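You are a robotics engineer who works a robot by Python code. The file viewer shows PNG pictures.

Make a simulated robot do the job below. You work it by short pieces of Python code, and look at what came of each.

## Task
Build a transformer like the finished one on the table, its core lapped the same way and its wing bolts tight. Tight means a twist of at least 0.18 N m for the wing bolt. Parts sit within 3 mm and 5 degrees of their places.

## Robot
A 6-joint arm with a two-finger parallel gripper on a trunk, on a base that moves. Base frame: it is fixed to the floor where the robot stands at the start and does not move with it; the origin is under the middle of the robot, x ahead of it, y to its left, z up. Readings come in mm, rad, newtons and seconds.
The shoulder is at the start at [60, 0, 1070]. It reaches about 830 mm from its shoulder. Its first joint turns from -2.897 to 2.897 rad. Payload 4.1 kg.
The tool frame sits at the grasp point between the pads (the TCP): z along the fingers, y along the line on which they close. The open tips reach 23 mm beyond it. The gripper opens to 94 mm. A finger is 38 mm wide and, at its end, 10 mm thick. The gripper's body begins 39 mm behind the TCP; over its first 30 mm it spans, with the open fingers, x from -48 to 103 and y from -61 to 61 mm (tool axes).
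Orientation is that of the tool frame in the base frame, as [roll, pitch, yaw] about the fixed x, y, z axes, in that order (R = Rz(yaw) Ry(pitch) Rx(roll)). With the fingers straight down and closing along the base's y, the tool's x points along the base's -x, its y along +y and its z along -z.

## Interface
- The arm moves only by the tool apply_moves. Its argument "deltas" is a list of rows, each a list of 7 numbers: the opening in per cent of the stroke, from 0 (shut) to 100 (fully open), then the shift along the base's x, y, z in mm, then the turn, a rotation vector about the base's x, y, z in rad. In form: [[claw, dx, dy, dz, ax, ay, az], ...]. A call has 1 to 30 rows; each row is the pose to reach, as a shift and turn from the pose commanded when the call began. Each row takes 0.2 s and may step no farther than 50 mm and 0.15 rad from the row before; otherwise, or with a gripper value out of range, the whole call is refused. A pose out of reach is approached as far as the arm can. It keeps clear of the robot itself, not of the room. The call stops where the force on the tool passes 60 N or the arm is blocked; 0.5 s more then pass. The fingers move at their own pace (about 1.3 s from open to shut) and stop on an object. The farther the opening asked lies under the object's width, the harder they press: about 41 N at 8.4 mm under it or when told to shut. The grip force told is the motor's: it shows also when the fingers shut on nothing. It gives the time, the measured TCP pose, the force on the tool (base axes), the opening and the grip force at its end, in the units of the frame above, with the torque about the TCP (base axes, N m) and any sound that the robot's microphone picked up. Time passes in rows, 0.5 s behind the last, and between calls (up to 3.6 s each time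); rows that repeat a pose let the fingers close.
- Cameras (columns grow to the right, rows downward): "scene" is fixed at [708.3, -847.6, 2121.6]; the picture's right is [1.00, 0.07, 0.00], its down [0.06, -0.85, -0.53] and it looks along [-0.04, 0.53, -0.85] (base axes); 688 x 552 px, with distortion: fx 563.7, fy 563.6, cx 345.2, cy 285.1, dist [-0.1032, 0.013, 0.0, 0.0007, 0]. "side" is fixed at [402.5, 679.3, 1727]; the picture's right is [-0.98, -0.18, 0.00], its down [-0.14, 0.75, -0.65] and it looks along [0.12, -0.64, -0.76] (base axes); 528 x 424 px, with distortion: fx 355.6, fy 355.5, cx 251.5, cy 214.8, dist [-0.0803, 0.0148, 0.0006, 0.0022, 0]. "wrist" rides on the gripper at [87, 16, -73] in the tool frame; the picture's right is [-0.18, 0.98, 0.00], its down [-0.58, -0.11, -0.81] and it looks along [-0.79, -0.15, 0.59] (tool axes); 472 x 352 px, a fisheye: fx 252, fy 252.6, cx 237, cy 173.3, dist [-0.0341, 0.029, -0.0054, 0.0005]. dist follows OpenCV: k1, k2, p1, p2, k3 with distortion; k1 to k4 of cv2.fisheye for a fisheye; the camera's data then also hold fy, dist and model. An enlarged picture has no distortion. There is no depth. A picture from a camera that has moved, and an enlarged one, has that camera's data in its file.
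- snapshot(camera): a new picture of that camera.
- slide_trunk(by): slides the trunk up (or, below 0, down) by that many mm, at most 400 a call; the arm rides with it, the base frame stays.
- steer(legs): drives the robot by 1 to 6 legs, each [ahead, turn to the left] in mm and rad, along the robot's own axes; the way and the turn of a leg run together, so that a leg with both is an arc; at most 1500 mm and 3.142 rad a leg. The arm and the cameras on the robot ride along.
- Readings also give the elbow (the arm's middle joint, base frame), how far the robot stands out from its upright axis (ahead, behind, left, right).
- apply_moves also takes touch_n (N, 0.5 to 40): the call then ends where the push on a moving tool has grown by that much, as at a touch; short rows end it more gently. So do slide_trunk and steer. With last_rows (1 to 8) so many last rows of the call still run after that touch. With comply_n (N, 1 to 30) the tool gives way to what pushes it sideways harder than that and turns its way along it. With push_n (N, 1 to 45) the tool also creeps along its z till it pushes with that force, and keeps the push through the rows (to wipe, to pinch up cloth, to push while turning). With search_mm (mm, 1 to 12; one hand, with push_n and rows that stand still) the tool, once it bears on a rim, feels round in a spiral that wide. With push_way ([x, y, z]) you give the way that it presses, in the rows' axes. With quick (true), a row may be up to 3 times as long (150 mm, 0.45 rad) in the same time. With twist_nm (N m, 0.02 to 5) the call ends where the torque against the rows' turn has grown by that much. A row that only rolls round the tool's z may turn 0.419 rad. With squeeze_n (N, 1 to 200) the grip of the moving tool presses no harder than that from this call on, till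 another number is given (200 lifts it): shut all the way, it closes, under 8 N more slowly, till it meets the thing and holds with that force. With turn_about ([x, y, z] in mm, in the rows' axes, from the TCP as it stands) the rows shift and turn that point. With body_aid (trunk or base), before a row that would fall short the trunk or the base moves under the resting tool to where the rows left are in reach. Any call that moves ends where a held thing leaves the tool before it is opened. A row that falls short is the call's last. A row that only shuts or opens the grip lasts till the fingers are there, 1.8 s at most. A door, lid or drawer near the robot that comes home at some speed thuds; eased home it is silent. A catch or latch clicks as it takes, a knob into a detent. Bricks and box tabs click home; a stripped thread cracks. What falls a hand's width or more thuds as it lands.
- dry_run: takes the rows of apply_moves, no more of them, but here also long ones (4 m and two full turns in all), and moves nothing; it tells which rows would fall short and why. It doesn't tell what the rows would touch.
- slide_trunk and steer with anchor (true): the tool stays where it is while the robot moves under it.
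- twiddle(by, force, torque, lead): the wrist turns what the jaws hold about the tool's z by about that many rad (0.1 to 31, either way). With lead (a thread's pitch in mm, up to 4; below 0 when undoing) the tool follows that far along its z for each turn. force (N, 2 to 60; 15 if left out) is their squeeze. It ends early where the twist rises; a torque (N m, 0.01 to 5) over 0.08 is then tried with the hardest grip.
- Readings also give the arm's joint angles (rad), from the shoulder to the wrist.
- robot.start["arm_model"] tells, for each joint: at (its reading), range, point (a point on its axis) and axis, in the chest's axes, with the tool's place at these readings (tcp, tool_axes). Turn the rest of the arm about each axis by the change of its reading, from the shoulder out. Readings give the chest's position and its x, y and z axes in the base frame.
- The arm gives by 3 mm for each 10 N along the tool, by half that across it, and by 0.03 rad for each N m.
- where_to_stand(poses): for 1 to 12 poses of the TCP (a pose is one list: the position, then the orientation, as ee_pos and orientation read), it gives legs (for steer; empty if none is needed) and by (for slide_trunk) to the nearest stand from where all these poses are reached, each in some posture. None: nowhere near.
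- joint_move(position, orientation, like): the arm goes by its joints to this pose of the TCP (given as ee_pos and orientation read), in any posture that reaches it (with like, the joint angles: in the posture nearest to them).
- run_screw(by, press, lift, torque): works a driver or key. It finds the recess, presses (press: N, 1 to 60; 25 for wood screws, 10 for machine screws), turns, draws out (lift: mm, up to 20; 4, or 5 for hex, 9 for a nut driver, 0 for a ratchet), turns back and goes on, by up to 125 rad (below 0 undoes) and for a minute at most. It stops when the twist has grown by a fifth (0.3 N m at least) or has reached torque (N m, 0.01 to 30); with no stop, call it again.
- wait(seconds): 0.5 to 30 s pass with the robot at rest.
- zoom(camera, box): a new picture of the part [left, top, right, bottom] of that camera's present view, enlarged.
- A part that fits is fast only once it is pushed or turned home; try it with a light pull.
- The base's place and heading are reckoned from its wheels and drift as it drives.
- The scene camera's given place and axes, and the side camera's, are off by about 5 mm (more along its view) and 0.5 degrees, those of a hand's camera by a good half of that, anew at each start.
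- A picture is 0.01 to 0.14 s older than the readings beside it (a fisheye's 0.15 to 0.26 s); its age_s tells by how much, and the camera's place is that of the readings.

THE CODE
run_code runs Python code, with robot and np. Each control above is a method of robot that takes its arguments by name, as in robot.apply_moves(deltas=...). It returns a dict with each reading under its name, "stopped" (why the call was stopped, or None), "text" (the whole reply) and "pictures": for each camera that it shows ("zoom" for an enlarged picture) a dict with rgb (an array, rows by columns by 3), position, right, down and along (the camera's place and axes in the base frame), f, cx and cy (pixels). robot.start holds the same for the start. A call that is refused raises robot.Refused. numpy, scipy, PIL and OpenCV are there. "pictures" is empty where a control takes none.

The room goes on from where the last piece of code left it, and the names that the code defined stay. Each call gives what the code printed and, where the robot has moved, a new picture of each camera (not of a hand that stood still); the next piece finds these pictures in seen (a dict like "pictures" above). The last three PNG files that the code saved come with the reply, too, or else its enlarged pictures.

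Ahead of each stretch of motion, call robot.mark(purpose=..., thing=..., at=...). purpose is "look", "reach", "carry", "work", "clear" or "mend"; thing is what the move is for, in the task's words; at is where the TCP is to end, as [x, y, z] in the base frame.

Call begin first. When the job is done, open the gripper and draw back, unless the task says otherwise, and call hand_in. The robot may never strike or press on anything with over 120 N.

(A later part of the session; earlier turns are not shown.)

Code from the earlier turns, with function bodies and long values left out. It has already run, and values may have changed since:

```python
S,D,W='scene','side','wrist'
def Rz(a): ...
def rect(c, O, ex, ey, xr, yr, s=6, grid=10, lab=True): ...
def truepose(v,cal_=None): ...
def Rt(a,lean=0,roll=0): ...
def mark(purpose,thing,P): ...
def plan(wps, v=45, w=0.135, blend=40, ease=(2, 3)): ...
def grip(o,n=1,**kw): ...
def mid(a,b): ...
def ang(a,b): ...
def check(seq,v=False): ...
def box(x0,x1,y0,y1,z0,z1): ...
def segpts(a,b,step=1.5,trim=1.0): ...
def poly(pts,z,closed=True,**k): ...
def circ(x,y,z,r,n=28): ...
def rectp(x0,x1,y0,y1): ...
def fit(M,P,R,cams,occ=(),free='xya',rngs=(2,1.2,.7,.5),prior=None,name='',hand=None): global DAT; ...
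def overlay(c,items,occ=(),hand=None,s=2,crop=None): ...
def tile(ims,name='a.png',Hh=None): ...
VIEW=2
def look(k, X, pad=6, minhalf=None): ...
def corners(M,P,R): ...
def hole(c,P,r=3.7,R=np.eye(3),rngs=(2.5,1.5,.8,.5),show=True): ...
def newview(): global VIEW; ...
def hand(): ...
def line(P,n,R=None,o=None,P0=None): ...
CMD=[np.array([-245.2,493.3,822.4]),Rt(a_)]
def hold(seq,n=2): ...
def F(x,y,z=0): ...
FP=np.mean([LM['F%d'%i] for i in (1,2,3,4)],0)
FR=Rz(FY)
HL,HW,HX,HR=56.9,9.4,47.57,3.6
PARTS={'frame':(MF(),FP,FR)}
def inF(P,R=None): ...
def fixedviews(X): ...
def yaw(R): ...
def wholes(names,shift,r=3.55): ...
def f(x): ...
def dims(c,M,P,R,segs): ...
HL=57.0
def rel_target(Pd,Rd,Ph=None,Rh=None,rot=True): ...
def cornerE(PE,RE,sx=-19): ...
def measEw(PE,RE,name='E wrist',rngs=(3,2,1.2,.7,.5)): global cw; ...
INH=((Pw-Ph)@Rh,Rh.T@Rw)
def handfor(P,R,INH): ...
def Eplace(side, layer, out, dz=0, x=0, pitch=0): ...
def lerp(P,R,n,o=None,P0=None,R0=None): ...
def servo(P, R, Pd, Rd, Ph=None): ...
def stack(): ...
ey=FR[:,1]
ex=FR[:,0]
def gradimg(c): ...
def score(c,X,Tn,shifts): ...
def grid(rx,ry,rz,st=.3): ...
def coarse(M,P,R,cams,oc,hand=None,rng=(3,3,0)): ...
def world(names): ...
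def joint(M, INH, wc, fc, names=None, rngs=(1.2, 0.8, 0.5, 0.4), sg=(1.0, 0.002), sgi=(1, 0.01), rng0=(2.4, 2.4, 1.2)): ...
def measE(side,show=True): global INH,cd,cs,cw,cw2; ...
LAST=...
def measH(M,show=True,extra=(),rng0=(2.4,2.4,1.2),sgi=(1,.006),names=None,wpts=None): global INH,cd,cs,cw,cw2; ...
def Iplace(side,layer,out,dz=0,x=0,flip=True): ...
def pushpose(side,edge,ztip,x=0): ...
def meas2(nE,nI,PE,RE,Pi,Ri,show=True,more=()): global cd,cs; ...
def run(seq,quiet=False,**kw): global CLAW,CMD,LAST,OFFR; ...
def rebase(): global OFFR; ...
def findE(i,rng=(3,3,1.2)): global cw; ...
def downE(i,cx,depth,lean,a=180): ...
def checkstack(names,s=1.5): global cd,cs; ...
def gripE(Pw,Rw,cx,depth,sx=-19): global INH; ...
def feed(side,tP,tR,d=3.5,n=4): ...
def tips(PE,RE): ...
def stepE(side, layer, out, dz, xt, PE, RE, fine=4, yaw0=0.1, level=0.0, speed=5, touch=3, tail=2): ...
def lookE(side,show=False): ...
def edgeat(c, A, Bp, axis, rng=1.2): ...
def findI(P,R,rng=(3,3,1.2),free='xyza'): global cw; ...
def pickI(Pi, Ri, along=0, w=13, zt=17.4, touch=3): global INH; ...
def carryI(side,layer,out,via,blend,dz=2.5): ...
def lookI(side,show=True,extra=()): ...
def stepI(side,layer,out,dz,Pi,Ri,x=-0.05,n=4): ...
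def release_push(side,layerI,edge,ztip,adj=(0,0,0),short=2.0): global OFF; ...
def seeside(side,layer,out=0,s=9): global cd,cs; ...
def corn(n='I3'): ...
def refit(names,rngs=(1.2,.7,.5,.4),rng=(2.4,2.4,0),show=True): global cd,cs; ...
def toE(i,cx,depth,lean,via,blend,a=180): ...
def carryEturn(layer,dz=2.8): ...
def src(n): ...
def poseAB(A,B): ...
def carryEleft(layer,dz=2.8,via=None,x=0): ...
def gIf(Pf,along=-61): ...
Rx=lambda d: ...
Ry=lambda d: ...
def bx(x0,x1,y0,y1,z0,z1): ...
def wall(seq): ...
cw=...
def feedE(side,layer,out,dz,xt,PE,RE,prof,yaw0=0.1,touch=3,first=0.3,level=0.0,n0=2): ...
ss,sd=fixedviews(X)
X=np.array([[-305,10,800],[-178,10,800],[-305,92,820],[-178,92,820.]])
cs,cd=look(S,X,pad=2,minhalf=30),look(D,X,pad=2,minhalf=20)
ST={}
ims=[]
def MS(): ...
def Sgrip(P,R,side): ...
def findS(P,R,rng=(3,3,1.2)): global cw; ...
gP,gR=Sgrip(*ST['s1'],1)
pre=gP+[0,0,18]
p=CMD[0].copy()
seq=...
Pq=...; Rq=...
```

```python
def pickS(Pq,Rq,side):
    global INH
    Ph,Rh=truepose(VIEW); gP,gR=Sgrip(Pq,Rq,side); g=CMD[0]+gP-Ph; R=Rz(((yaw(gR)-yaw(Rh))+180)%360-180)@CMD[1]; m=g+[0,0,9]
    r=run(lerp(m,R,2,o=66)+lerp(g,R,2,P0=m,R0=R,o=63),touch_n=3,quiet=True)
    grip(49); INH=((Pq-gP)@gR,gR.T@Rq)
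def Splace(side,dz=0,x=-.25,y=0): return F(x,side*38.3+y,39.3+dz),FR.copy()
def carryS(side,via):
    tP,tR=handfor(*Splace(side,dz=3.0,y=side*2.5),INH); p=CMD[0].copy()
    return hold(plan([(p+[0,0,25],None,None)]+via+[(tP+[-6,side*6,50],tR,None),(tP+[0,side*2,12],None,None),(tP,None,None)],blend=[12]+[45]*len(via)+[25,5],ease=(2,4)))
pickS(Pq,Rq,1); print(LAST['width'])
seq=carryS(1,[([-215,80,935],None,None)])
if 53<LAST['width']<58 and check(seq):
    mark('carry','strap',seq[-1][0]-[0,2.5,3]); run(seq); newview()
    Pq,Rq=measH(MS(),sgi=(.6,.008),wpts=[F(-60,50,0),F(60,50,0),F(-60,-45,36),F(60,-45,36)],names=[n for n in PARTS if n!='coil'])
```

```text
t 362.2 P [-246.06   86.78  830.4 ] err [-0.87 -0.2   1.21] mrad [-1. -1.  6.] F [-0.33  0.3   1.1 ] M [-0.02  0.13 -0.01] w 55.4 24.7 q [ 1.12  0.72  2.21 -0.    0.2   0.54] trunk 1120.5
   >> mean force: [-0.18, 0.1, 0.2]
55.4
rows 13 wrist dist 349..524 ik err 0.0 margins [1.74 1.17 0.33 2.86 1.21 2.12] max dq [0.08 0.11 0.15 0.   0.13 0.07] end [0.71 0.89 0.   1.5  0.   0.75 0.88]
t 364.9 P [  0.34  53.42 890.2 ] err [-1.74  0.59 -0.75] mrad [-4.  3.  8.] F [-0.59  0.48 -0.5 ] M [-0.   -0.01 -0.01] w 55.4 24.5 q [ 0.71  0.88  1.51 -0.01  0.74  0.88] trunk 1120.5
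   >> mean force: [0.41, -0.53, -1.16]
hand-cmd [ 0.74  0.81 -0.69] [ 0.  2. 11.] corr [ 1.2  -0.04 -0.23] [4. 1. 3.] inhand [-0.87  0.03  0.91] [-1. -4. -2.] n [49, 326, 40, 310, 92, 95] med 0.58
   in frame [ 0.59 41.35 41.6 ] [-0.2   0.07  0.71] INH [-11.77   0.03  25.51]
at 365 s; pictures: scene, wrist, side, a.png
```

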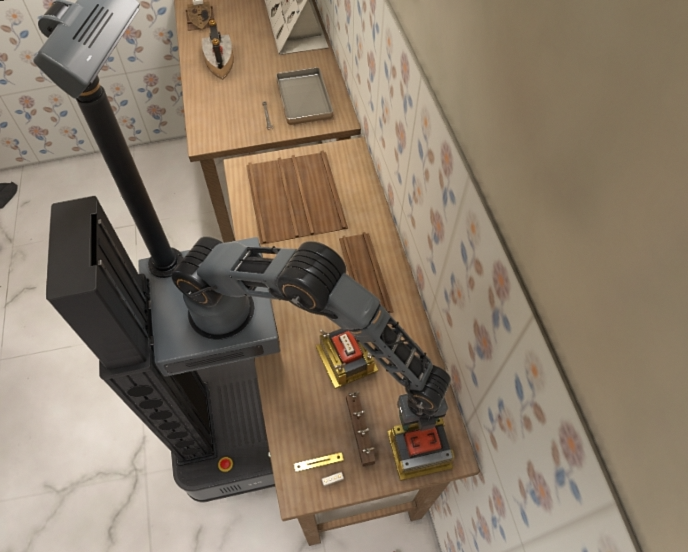

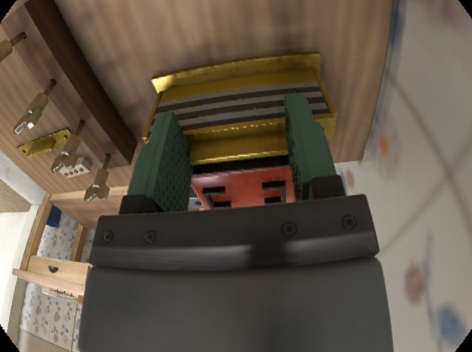

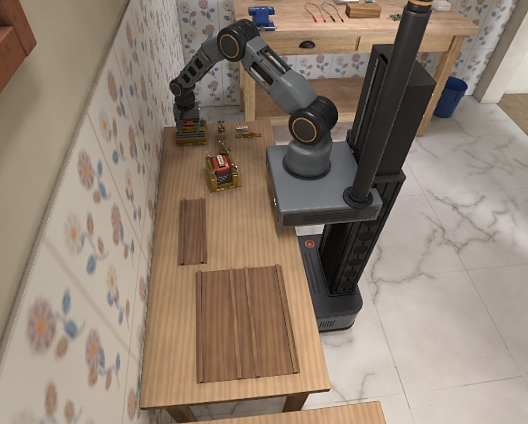

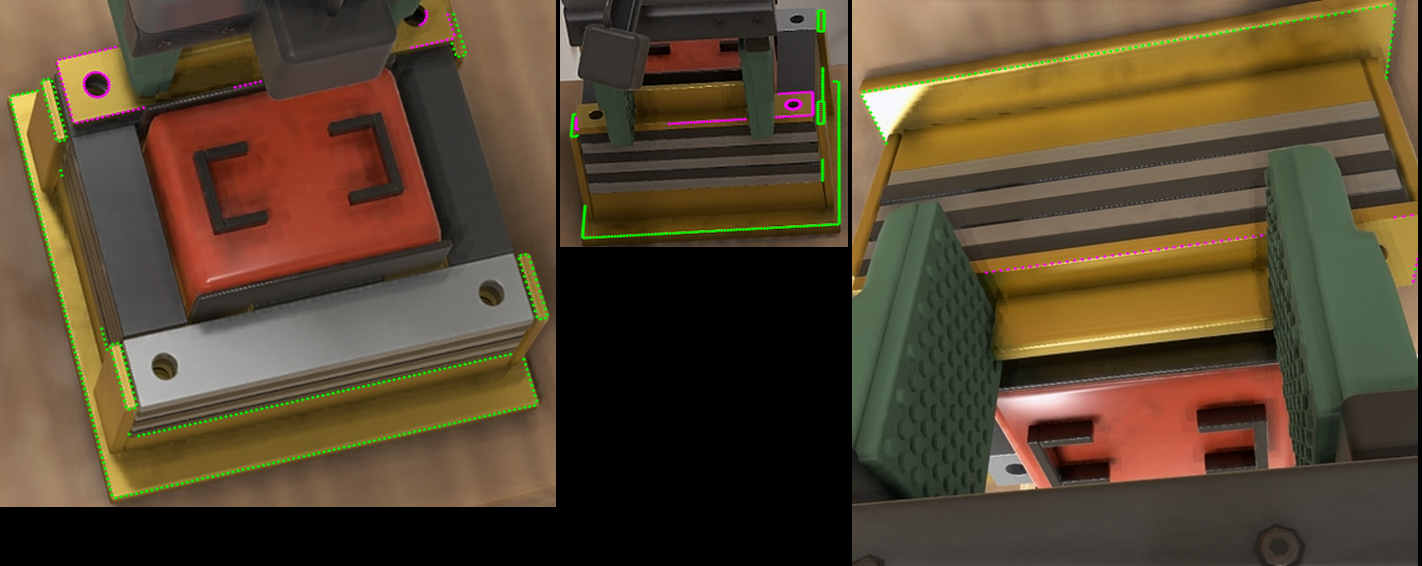

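```python
def stepS(side,Pq,Rq,dz,x=-.15,y=0,n=4,ya=0):
    Pd,Rd=Splace(side,dz=dz,x=x,y=y); Rd=Rz(((yaw(Rd)+ya-yaw(Rq))+180)%360-180)@Rq
    tP,tR=servo(Pq,Rq,Pd,Rd); d=inF(FP+tP-CMD[0]); print('move',d)
    m=CMD[0]+ex*d[0]+ey*d[1]*.4+[0,0,d[2]*.5]
    r=run(hold(lerp(m,tR,2)+lerp(tP,tR,n-1,P0=m,R0=tR)),touch_n=2.5); newview(); return r
def lookS(side):
    P,R=measH(MS(),sgi=(.6,.008),wpts=[F(-60,50,0),F(60,50,0),F(-60,-45,36),F(60,-45,36)],names=[n for n in PARTS if n!='coil'])
    for c in (cs,cd):
        print(c['k'],[inF(hole(c,P+R@[x,0,0],r=3.5,rngs=(1.2,.8,.5),show=False)) for x in (-HX,HX)])
    return P,R
r=stepS(1,Pq,Rq,0.4,y=.05,ya=-.05); Pq,Rq=lookS(1)
```

```text
move [-0.58 -3.   -1.9 ]
t 366.5 P [  0.24  49.81 889.8 ] err [-1.21 -0.03  0.74] mrad [-2.  2. 12.] F [ 0.55  1.19 -0.3 ] M [ 0.02 -0.02  0.06] w 55.4 25.1 q [ 0.72  0.89  1.5  -0.    0.75  0.89] trunk 1120.5
   >> mean force: [-0.07, 0.99, -1.05]
hand-cmd [0.29 1.3  0.38] [-1.  1. 12.] corr [ 1.07  1.09 -0.13] [2. 1. 1.] inhand [-0.38  0.08  0.13] [ 4. -2.  2.] n [52, 379, 50, 365, 88, 90] med 0.6
   in frame [-0.2  38.43 40.35] [-0.36  0.27 -0.11] INH [-12.15   0.41  25.94]
scene [array([-47.66,  38.5 ,  40.57]), array([47.48, 37.78, 40.13])]
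side [array([-47.69,  38.35,  40.57]), array([47.66, 37.35, 40.13])]
at 367 s; pictures: scene, wrist, side, a.png
```

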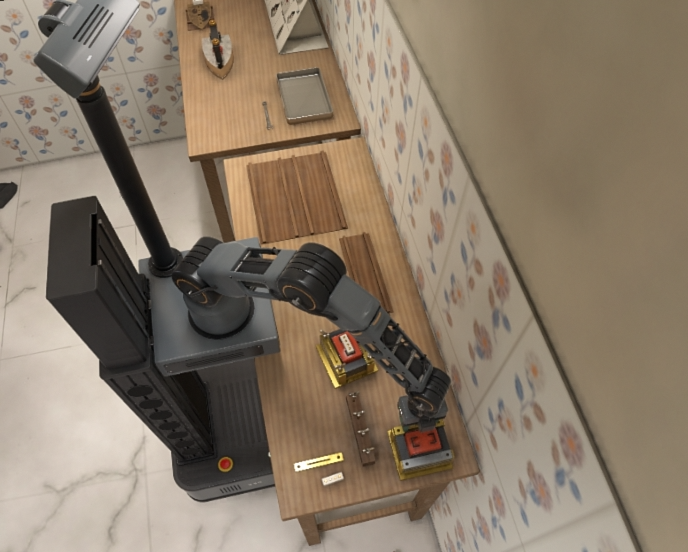

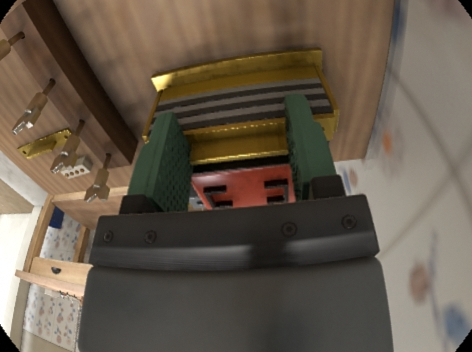

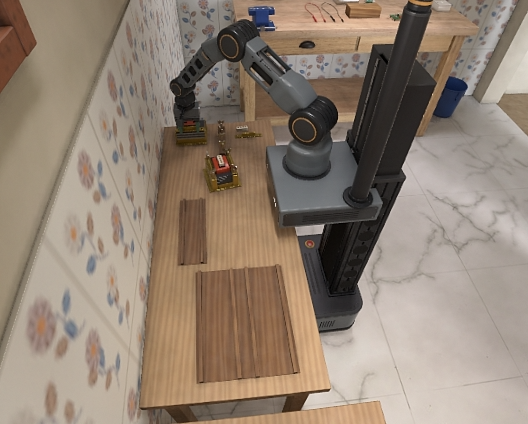

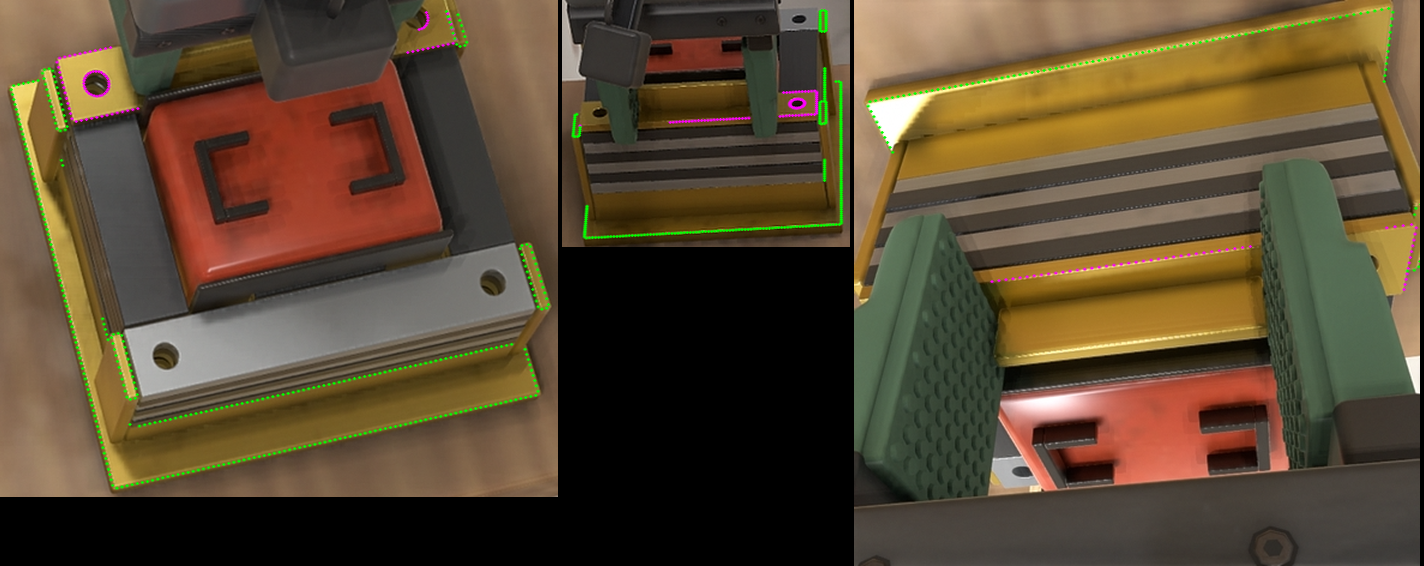

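```python
r=run(lerp(CMD[0]+ey*.7+[0,0,-1.0],Rz(.7)@CMD[1],2),touch_n=3)
mark('clear','strap',CMD[0]+[0,0,40]); grip(63,quiet=True)
PARTS['S1']=(MS(),F(-.1,38.3,39.3),FR.copy())
gP,gR=Sgrip(*ST['s2'],-1); pre=gP+[0,0,18]; p=CMD[0].copy()
seq=hold(plan([(p+[0,2,22],None,64),(p+[-25,2,48],None,68),([-200,18,932],gR,68),(pre+[0,0,30],gR,68),(pre,gR,68)],blend=[8,20,45,12],ease=(2,3)))
if check(seq):
    run(seq[:3],quiet=True); mark('reach','strap',gP); run(seq[3:]); newview(); Pq,Rq=findS(*ST['s2']); print(hand()[0])
    tile([overlay(cw,[(MS(),Pq,Rq)],hand=hand(),s=1.2)],'b.png')
    refit(['S1'],rng=(1.2,1.2,0))
```

```text
t 367.3 P [  1.08  50.92 888.2 ] err [-0.39  0.38  0.14] mrad [0. 3. 6.] F [ 0.23 -0.27 -0.5 ] M [ 0.04  0.02 -0.03] w 55.4 25.1 q [ 0.72  0.89  1.5  -0.    0.75  0.88] trunk 1120.5
rows 12 wrist dist 414..523 ik err 0.0 margins [1.68 1.2  0.57 2.86 1.22 2.12] max dq [0.09 0.08 0.12 0.   0.07 0.1 ] end [1.18 0.77 0.   1.97 0.   0.4  0.39]
t 371.4 P [-238.29   14.48  846.2 ] err [-1.72  1.04 -0.53] mrad [ 0. -1.  5.] F [-1.04 -0.01 -0.2 ] M [0.01 0.05 0.01] w 68.4 0.1 q [1.18 0.77 1.98 0.   0.4  0.38] trunk 1120.5
   >> mean force: [0.12, -0.44, -0.19]
strap wrist P [-238.68   24.78  803.33] rpy [0.   0.   0.84] n [167] med 0.37
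[-238.08   13.97  846.72]
S1 P [  2.47  39.67 862.45] rpy [ 0.    0.   -0.49] n [180, 193] med 0.59
   in frame [ 0.33 39.13 39.3 ] [0.   0.   0.33]
at 371 s; pictures: scene, wrist, side, b.png, a.png
```

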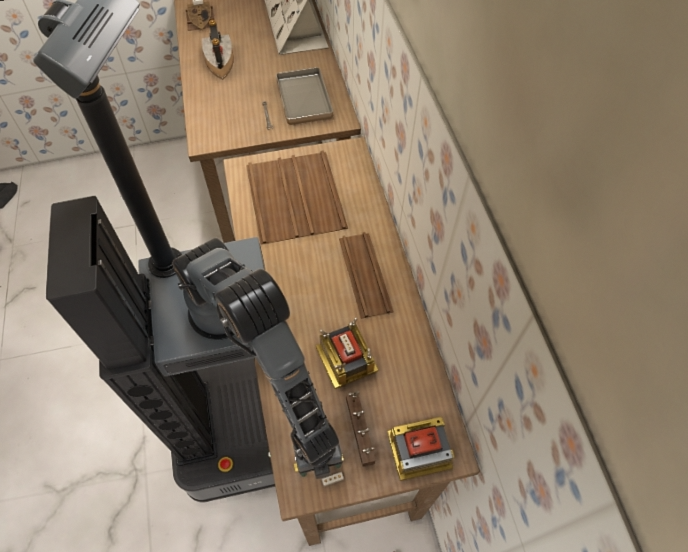

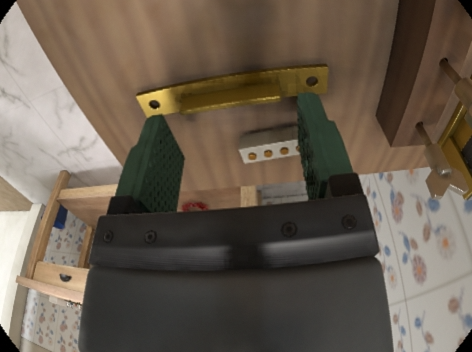

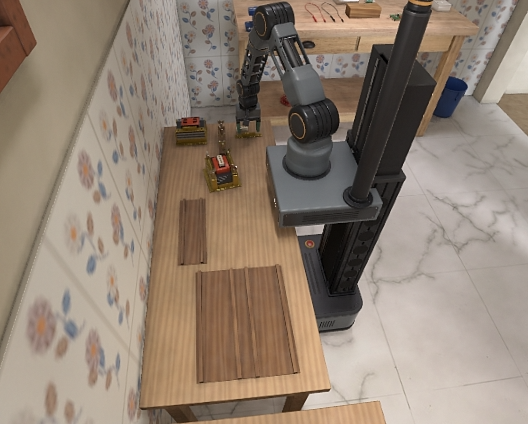

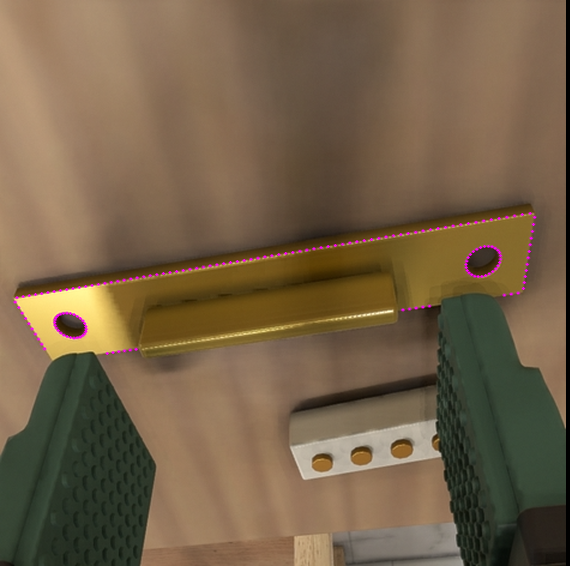

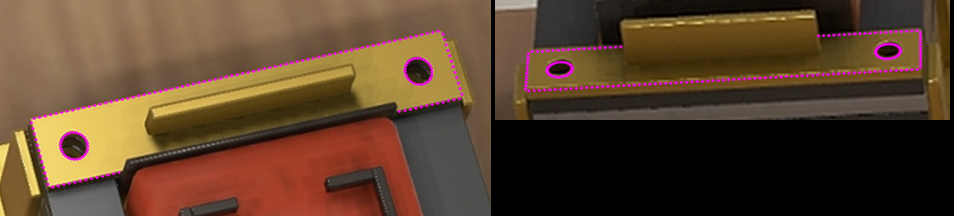

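```python
pickS(Pq,Rq,-1); print(LAST['width'])
seq=carryS(-1,[([-210,0,935],None,None)])
if 53<LAST['width']<58 and check(seq):
    mark('carry','strap',seq[-1][0]-[0,-2.5,3]); run(seq); newview()
    Pq,Rq=lookS(-1)
```

```text
t 374.4 P [-238.38   14.19  828.5 ] err [-1.36  1.44 -0.35] mrad [-0.  2. 11.] F [-0.05  0.54 -0.9 ] M [-0.01  0.02 -0.02] w 55.2 24.9 q [1.18 0.82 1.96 0.   0.37 0.38] trunk 1120.5
   >> mean force: [-0.01, -0.19, 0.34]
55.2
rows 13 wrist dist 420..596 ik err 0.0 margins [1.68 0.96 0.6  2.86 1.   2.25] max dq [0.07 0.1  0.19 0.   0.11 0.07] end [0.85 1.1  0.   1.07 0.   0.97 0.75]
t 377.1 P [ -0.56 -51.45 890.2 ] err [-1.13  0.3  -0.75] mrad [-1. -2.  6.] F [ 0.22  0.77 -0.4 ] M [-0.03 -0.03 -0.01] w 55.2 25.2 q [ 0.85  1.1   1.08 -0.    0.96  0.74] trunk 1120.5
   >> mean force: [-0.27, -0.54, -1.34]
hand-cmd [0.96 0.86 0.39] [ 0. -2.  4.] corr [2.23 0.95 1.24] [ 2. -1. -1.] inhand [ 0.24 -0.3   0.  ] [-4.  2.  2.] n [93, 79, 94, 212, 63, 123] med 0.64
   in frame [  0.7  -40.57  42.99] [ 0.15 -0.3   0.12] INH [10.85  0.01 25.2 ]
scene [array([-47.24, -40.82,  42.74]), array([ 47.28, -40.99,  43.24])]
side [array([-47.06, -39.31,  42.74]), array([ 47.97, -38.9 ,  43.24])]
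at 377 s; pictures: scene, wrist, side, a.png
```

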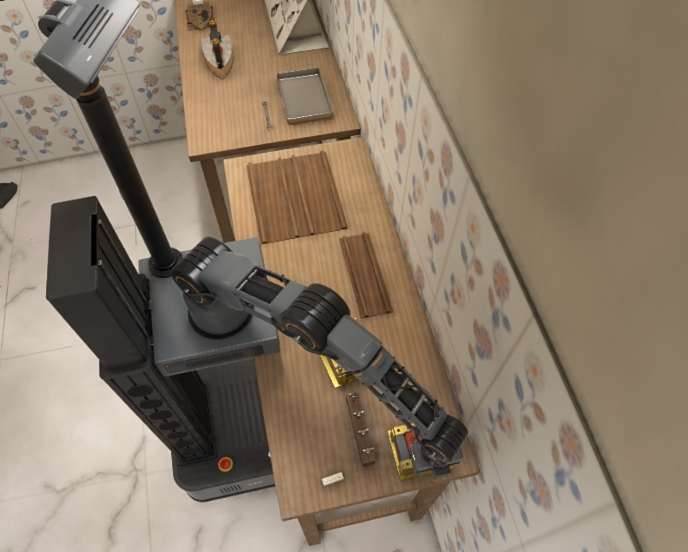

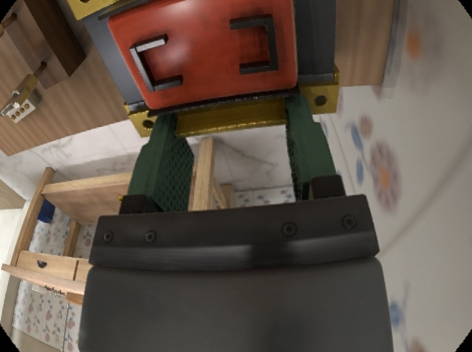

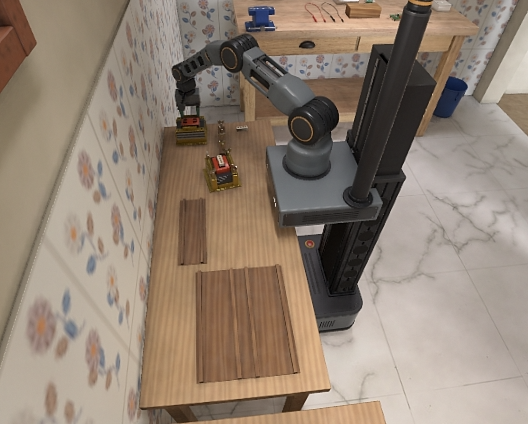

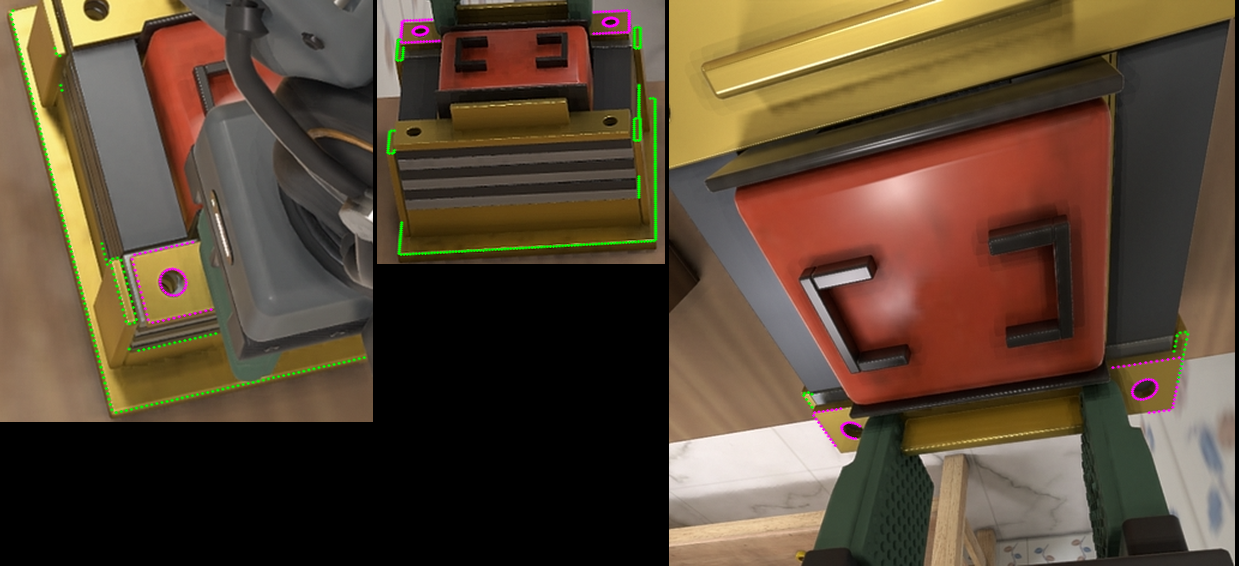

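```python
def trih(P,r=3.5):
    Q=[hole(c,P,r=r,rngs=(1.5,1,.7,.5),show=False) for c in (cs,cd)]; A=np.zeros((3,3)); b=np.zeros(3)
    for c,q in zip((cs,cd),Q):
        d=q-c['position']; d/=np.linalg.norm(d); M_=np.eye(3)-np.outer(d,d); A+=M_; b+=M_@q
    return np.linalg.solve(A,b)
h=trih(Pq+Rq@[-HX,0,0]); print(inF(h))
Pq2=h+Rq@[HX,0,0]; print(inF(Pq2))
r=stepS(-1,Pq2,Rq,0.5,x=-.15,y=0,ya=.15); Pq,Rq=lookS(-1); print(inF(trih(Pq+Rq@[-HX,0,0])))
```

```text
[-47.02 -40.63  41.84]
[  0.55 -40.53  42.09]
move [-0.69  2.23 -2.29]
t 378.7 P [ -0.34 -49.95 890.2 ] err [-0.25 -0.44  1.54] mrad [-1. -2.  5.] F [-0.47 -0.18 -1.1 ] M [-0.01  0.04  0.03] w 55.2 25.5 q [ 0.85  1.1   1.09 -0.    0.96  0.74] trunk 1120.5
   >> mean force: [0.29, -0.29, -1.08]
hand-cmd [1.4  0.65 1.42] [ 0. -1.  4.] corr [ 1.37  0.97 -0.05] [ 1. -0. -1.] inhand [ 0.38 -0.03 -0.06] [ 6. -1.  4.] n [89, 71, 88, 214, 63, 125] med 0.54
   in frame [  0.72 -38.77  41.49] [ 0.06  0.05 -0.05] INH [10.63  0.29 25.44]
scene [array([-46.76, -38.92,  41.53]), array([ 48.29, -38.81,  41.45])]
side [array([-46.81, -38.35,  41.53]), array([ 48.45, -38.71,  41.45])]
[-46.74 -38.84  41.2 ]
at 379 s; pictures: scene, wrist, side, a.png
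```

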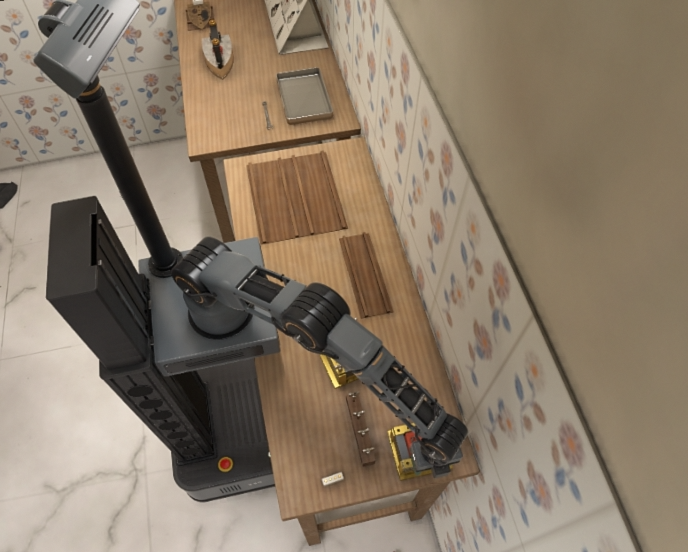

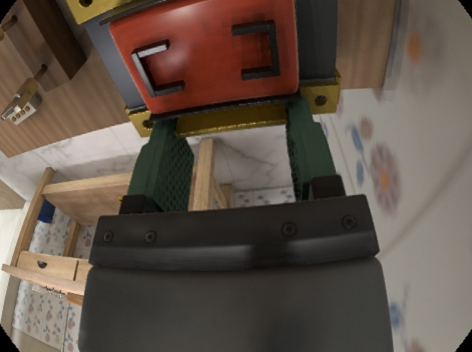

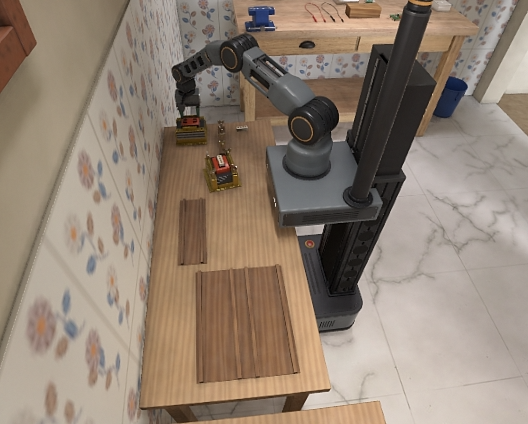

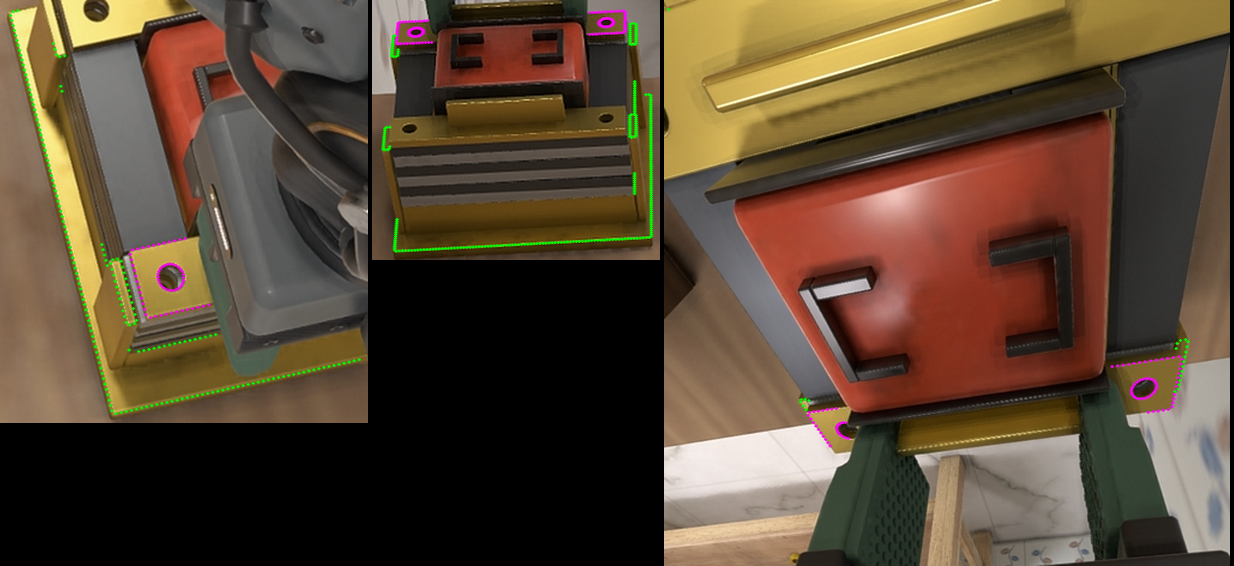

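```python
r=run(hold(line(CMD[0]+FR@[-1.05,.45,-1.9],3)),touch_n=3); newview()
Pq,Rq=lookS(-1); print(inF(trih(Pq+Rq@[-HX,0,0])))
```

```text
t 379.9 P [ -2.   -49.58 886.7 ] err [-0.87 -0.53 -0.06] mrad [-1. -2.  5.] F [-0.04  0.22  0.4 ] M [ 0.02 -0.06  0.02] w 55.2 24.7 q [ 0.85  1.09  1.1  -0.    0.95  0.74] trunk 1120.5
   >> mean force: [-0.11, 0.51, -0.02]
hand-cmd [0.58 0.32 1.69] [ 0. -1.  5.] corr [1.16 0.55 0.15] [ 2. -0.  0.] inhand [-0.15 -0.12  0.43] [-3. -0. -2.] n [89, 70, 89, 222, 64, 127] med 0.67
   in frame [ -1.29 -38.51  40.03] [ 0.05 -0.09  0.08] INH [10.78  0.16 25.27]
scene [array([-48.75, -38.73,  39.96]), array([ 46.28, -38.44,  40.11])]
side [array([-48.79, -38.42,  39.96]), array([ 46.44, -38.64,  40.11])]
[-48.74 -38.69  39.78]
at 380 s; pictures: scene, wrist, side, a.png
```

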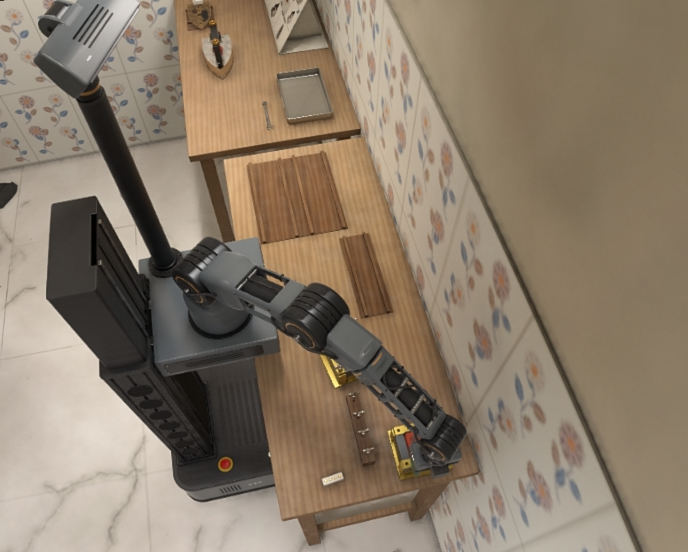

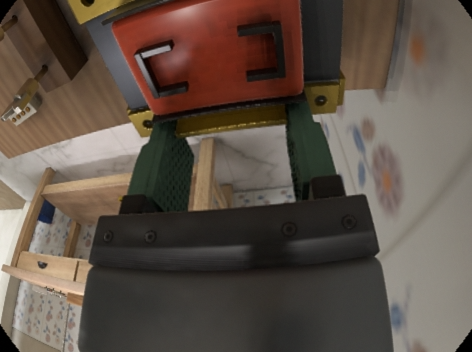

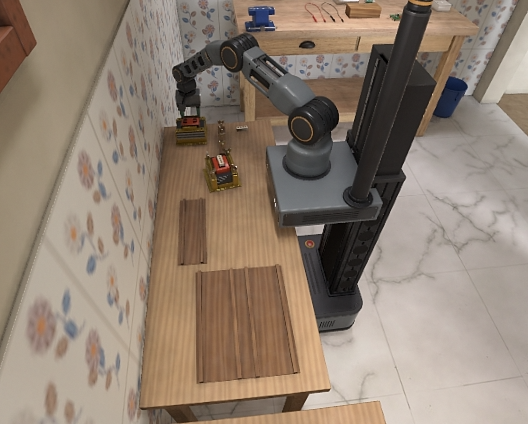

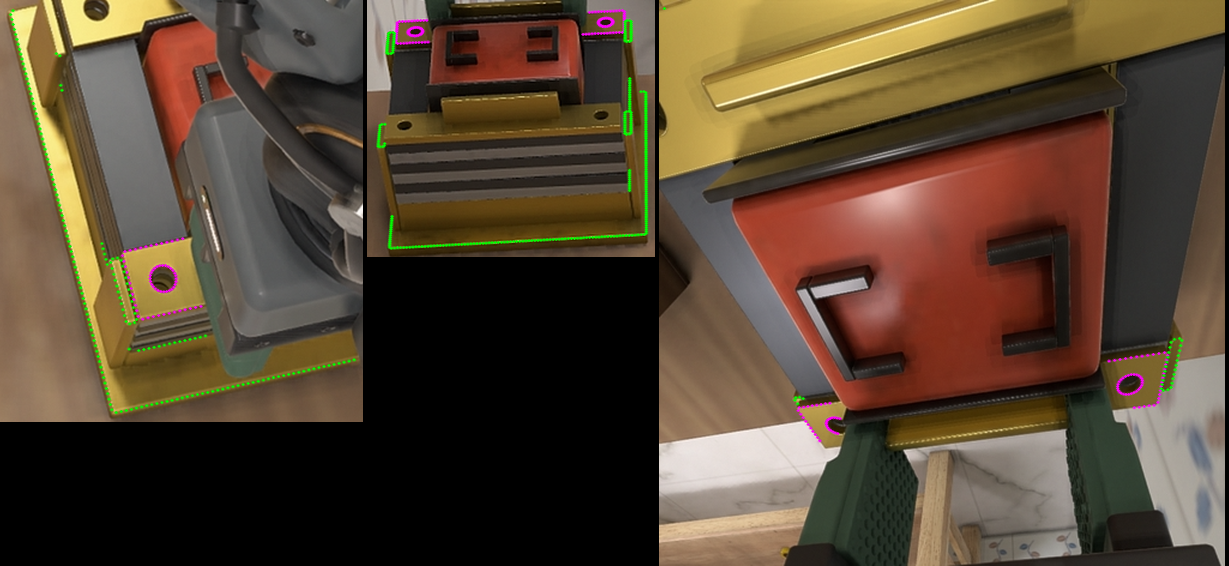

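```python
r=run(hold(line(CMD[0]+FR@[.9,.4,0],2)),touch_n=3); newview()
Pq,Rq=lookS(-1); print(inF(trih(Pq+Rq@[-HX,0,0])))
```

```text
t 381.2 P [ -0.7  -49.02 885.9 ] err [-0.47 -0.36 -0.86] mrad [-1. -2.  5.] F [-0.29 -0.65  0.5 ] M [ 0.02  0.   -0.01] w 55.2 24.7 q [ 0.85  1.09  1.09 -0.    0.95  0.74] trunk 1120.5
   >> mean force: [-0.33, 0.16, 1.74]
   >> stopped in row 4: the force on the tool changed by as much as was asked; the commanded pose now lies on the row's line, as far along as the tool got
STOPPED, cmd [ -0.23 -48.66 886.76]
hand-cmd [0.86 0.6  1.6 ] [ 0. -1.  5.] corr [1.03 0.53 1.34] [ 2.  0. -0.] inhand [-0.53  0.05  0.5 ] [ 0. -0.  0.] n [88, 64, 88, 214, 63, 127] med 0.54
   in frame [ -0.05 -37.75  40.04] [ 0.05 -0.08  0.05] INH [10.84  0.21 25.17]
scene [array([-47.56, -37.96,  39.97]), array([ 47.52, -37.7 ,  40.11])]
side [array([-47.63, -37.64,  39.97]), array([ 47.65, -37.89,  40.11])]
[-47.57 -37.92  39.79]
at 381 s; pictures: scene, wrist, side, a.png
```

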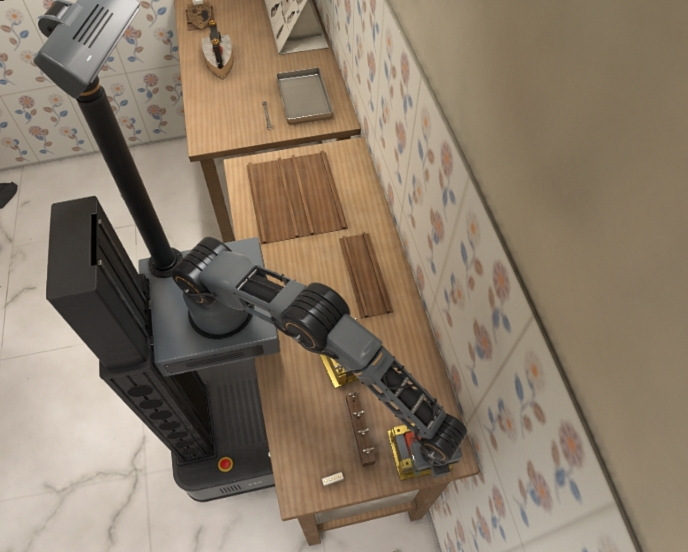

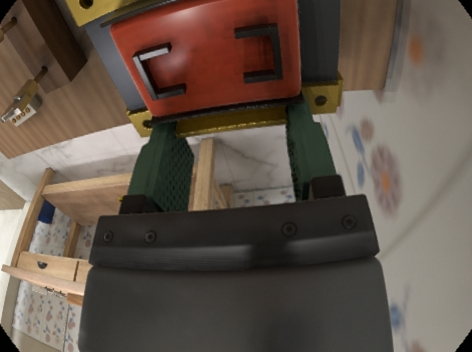

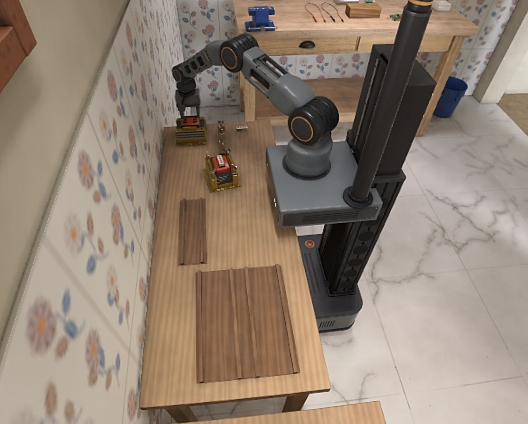

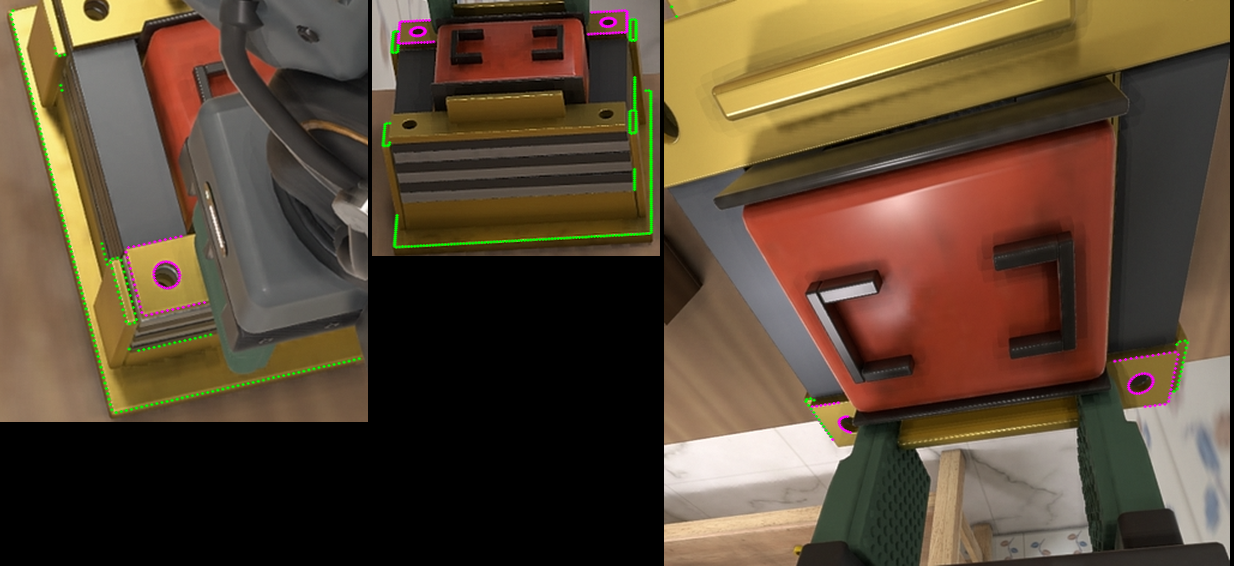

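```python
PARTS['S2']=(MS(),F(0,-37.8,39.8),FR.copy())
ims=[];ims2=[]
for y in (145,97,53,9):
    X=np.array([[-125.6+dx,y,z] for dx in (-20,20) for z in (826,882)])
    c1,c2=look(S,X,pad=1,minhalf=20),look(D,X,pad=1,minhalf=16)
    ims.append(rect(c2,[-125.6,y,800],[1,0,0],[0,0,1],(-20,20),(22,84),s=9,grid=4)); ims2.append(rect(c1,[-125.6,y,800],[1,0,0],[0,0,1],(-20,20),(22,90),s=9,grid=4))
tile(ims,'a.png'); tile(ims2,'b.png')
```

```text
at 381 s; pictures: a.png, b.png
```

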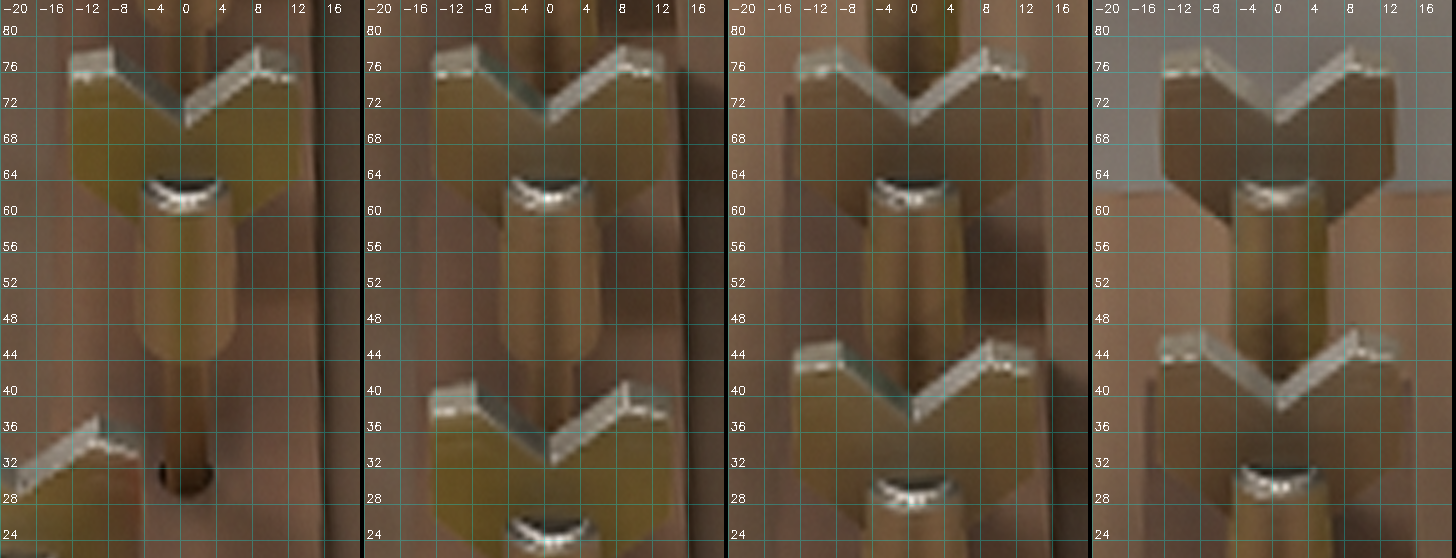

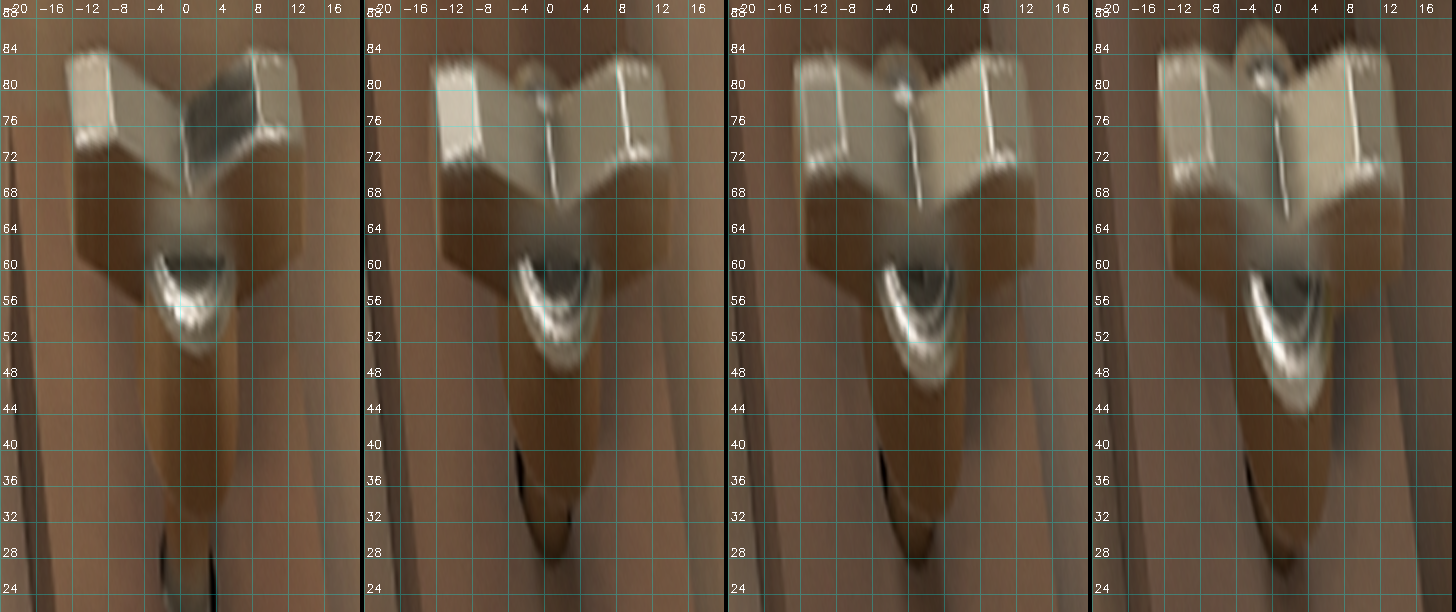

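```python
WO=[(-13,-13.8),(-13,-1.4),(-8,0),(0,-6.3),(8,0),(13,-1.4),(13,-13.8)]
def MB():
    e=[]
    for y in (-1.8,1.8):
        e+=[segpts([WO[i][0],y,WO[i][1]],[WO[i+1][0],y,WO[i+1][1]],step=.7,trim=.6) for i in range(6)]
        e+=[segpts([s*13,y,-13.8],[s*5.8,y,-18.6],step=.7,trim=.6) for s in (-1,1)]
    return dict(e=np.vstack(e),b=[box(-12.6,12.6,-1.5,1.5,-13.5,-6.5),box(-12.6,-6,-1.5,1.5,-7,-1.8),box(6,12.6,-1.5,1.5,-7,-1.8),box(-4,4,-4,4,-31.3,-13.3)])
RB={}
ims=[]
for y in (145,97,53,9):
    X=np.array([[-125.6+dx,y,z] for dx in (-20,20) for z in (826,882)])
    c1,c2=look(S,X,pad=1,minhalf=20),look(D,X,pad=1,minhalf=16)
    P=coarse(MB(),np.array([-125.6,y,877.8]),np.eye(3),[c1,c2],[],None,rng=(1.2,1.8,.6))
    RB[y]=fit(MB(),P,np.eye(3),[c1,c2],free='xyz',rngs=(.8,.6,.4),name=str(y))
    ims+=[overlay(c1,[(MB(),*RB[y])],s=1,crop=25),overlay(c2,[(MB(),*RB[y])],s=1,crop=25)]
tile(ims,'a.png')
def tobolt(y,via,blend,o=20):
    g=RB[y][0]*[1,1,0]+[0,0,889.4]; R=Rt(179.6)
    return hold(plan(via+[(g+[0,0,30],R,o),(g,None,o)],blend=list(blend)+[12],ease=(2,4))),g
p=CMD[0].copy()
mark('clear','strap',p+[0,0,40]); grip(63,quiet=True); p=CMD[0].copy()
seq,g=tobolt(97,[(p+[0,-1,22],None,63),(p+[-15,10,48],Rt(98),50),([-112,85,935],Rt(172),20)],[8,20,15])
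if check(seq):
    run(seq[:3],quiet=True); mark('reach','wing bolt',g); run(seq[3:]); newview(); print(hand()[0],g)
    cw=look(W,np.array([[-125.6+dx,97,z] for dx in (-14,14) for z in (826,882)]))
    tile([overlay(cw,[(MB(),*RB[97])],hand=hand(),s=1.5)],'b.png')
```

```text
145 P [-124.74  145.55  878.09] rpy [0. 0. 0.] n [130, 121] med 0.95
97 P [-124.93   97.07  877.88] rpy [0. 0. 0.] n [116, 143] med 1.08
53 P [-125.21   53.14  877.61] rpy [0. 0. 0.] n [117, 153] med 1.01
9 P [-124.9     9.02  877.65] rpy [0. 0. 0.] n [120, 141] med 0.82
rows 18 wrist dist 400..592 ik err 0.0 margins [2.01 0.99 0.52 2.86 1.03 2.19] max dq [0.   0.07 0.1  0.   0.05 0.13] end [ 0.83  0.63  0.    2.04  0.    0.47 -0.81]
t 386.1 P [-125.77   98.02  891.7 ] err [-0.84  0.95  2.3 ] mrad [-4. -2.  6.] F [-0.19 -0.67  0.5 ] M [0. 0. 0.] w 19.9 0.1 q [ 0.83  0.62  2.05 -0.    0.47 -0.82] trunk 1120.5
   >> mean force: [0.06, 0.42, -0.02]
[-125.54   98.23  891.63] [-124.93   97.07  889.4 ]
at 386 s; pictures: scene, wrist, side, a.png, b.png
```

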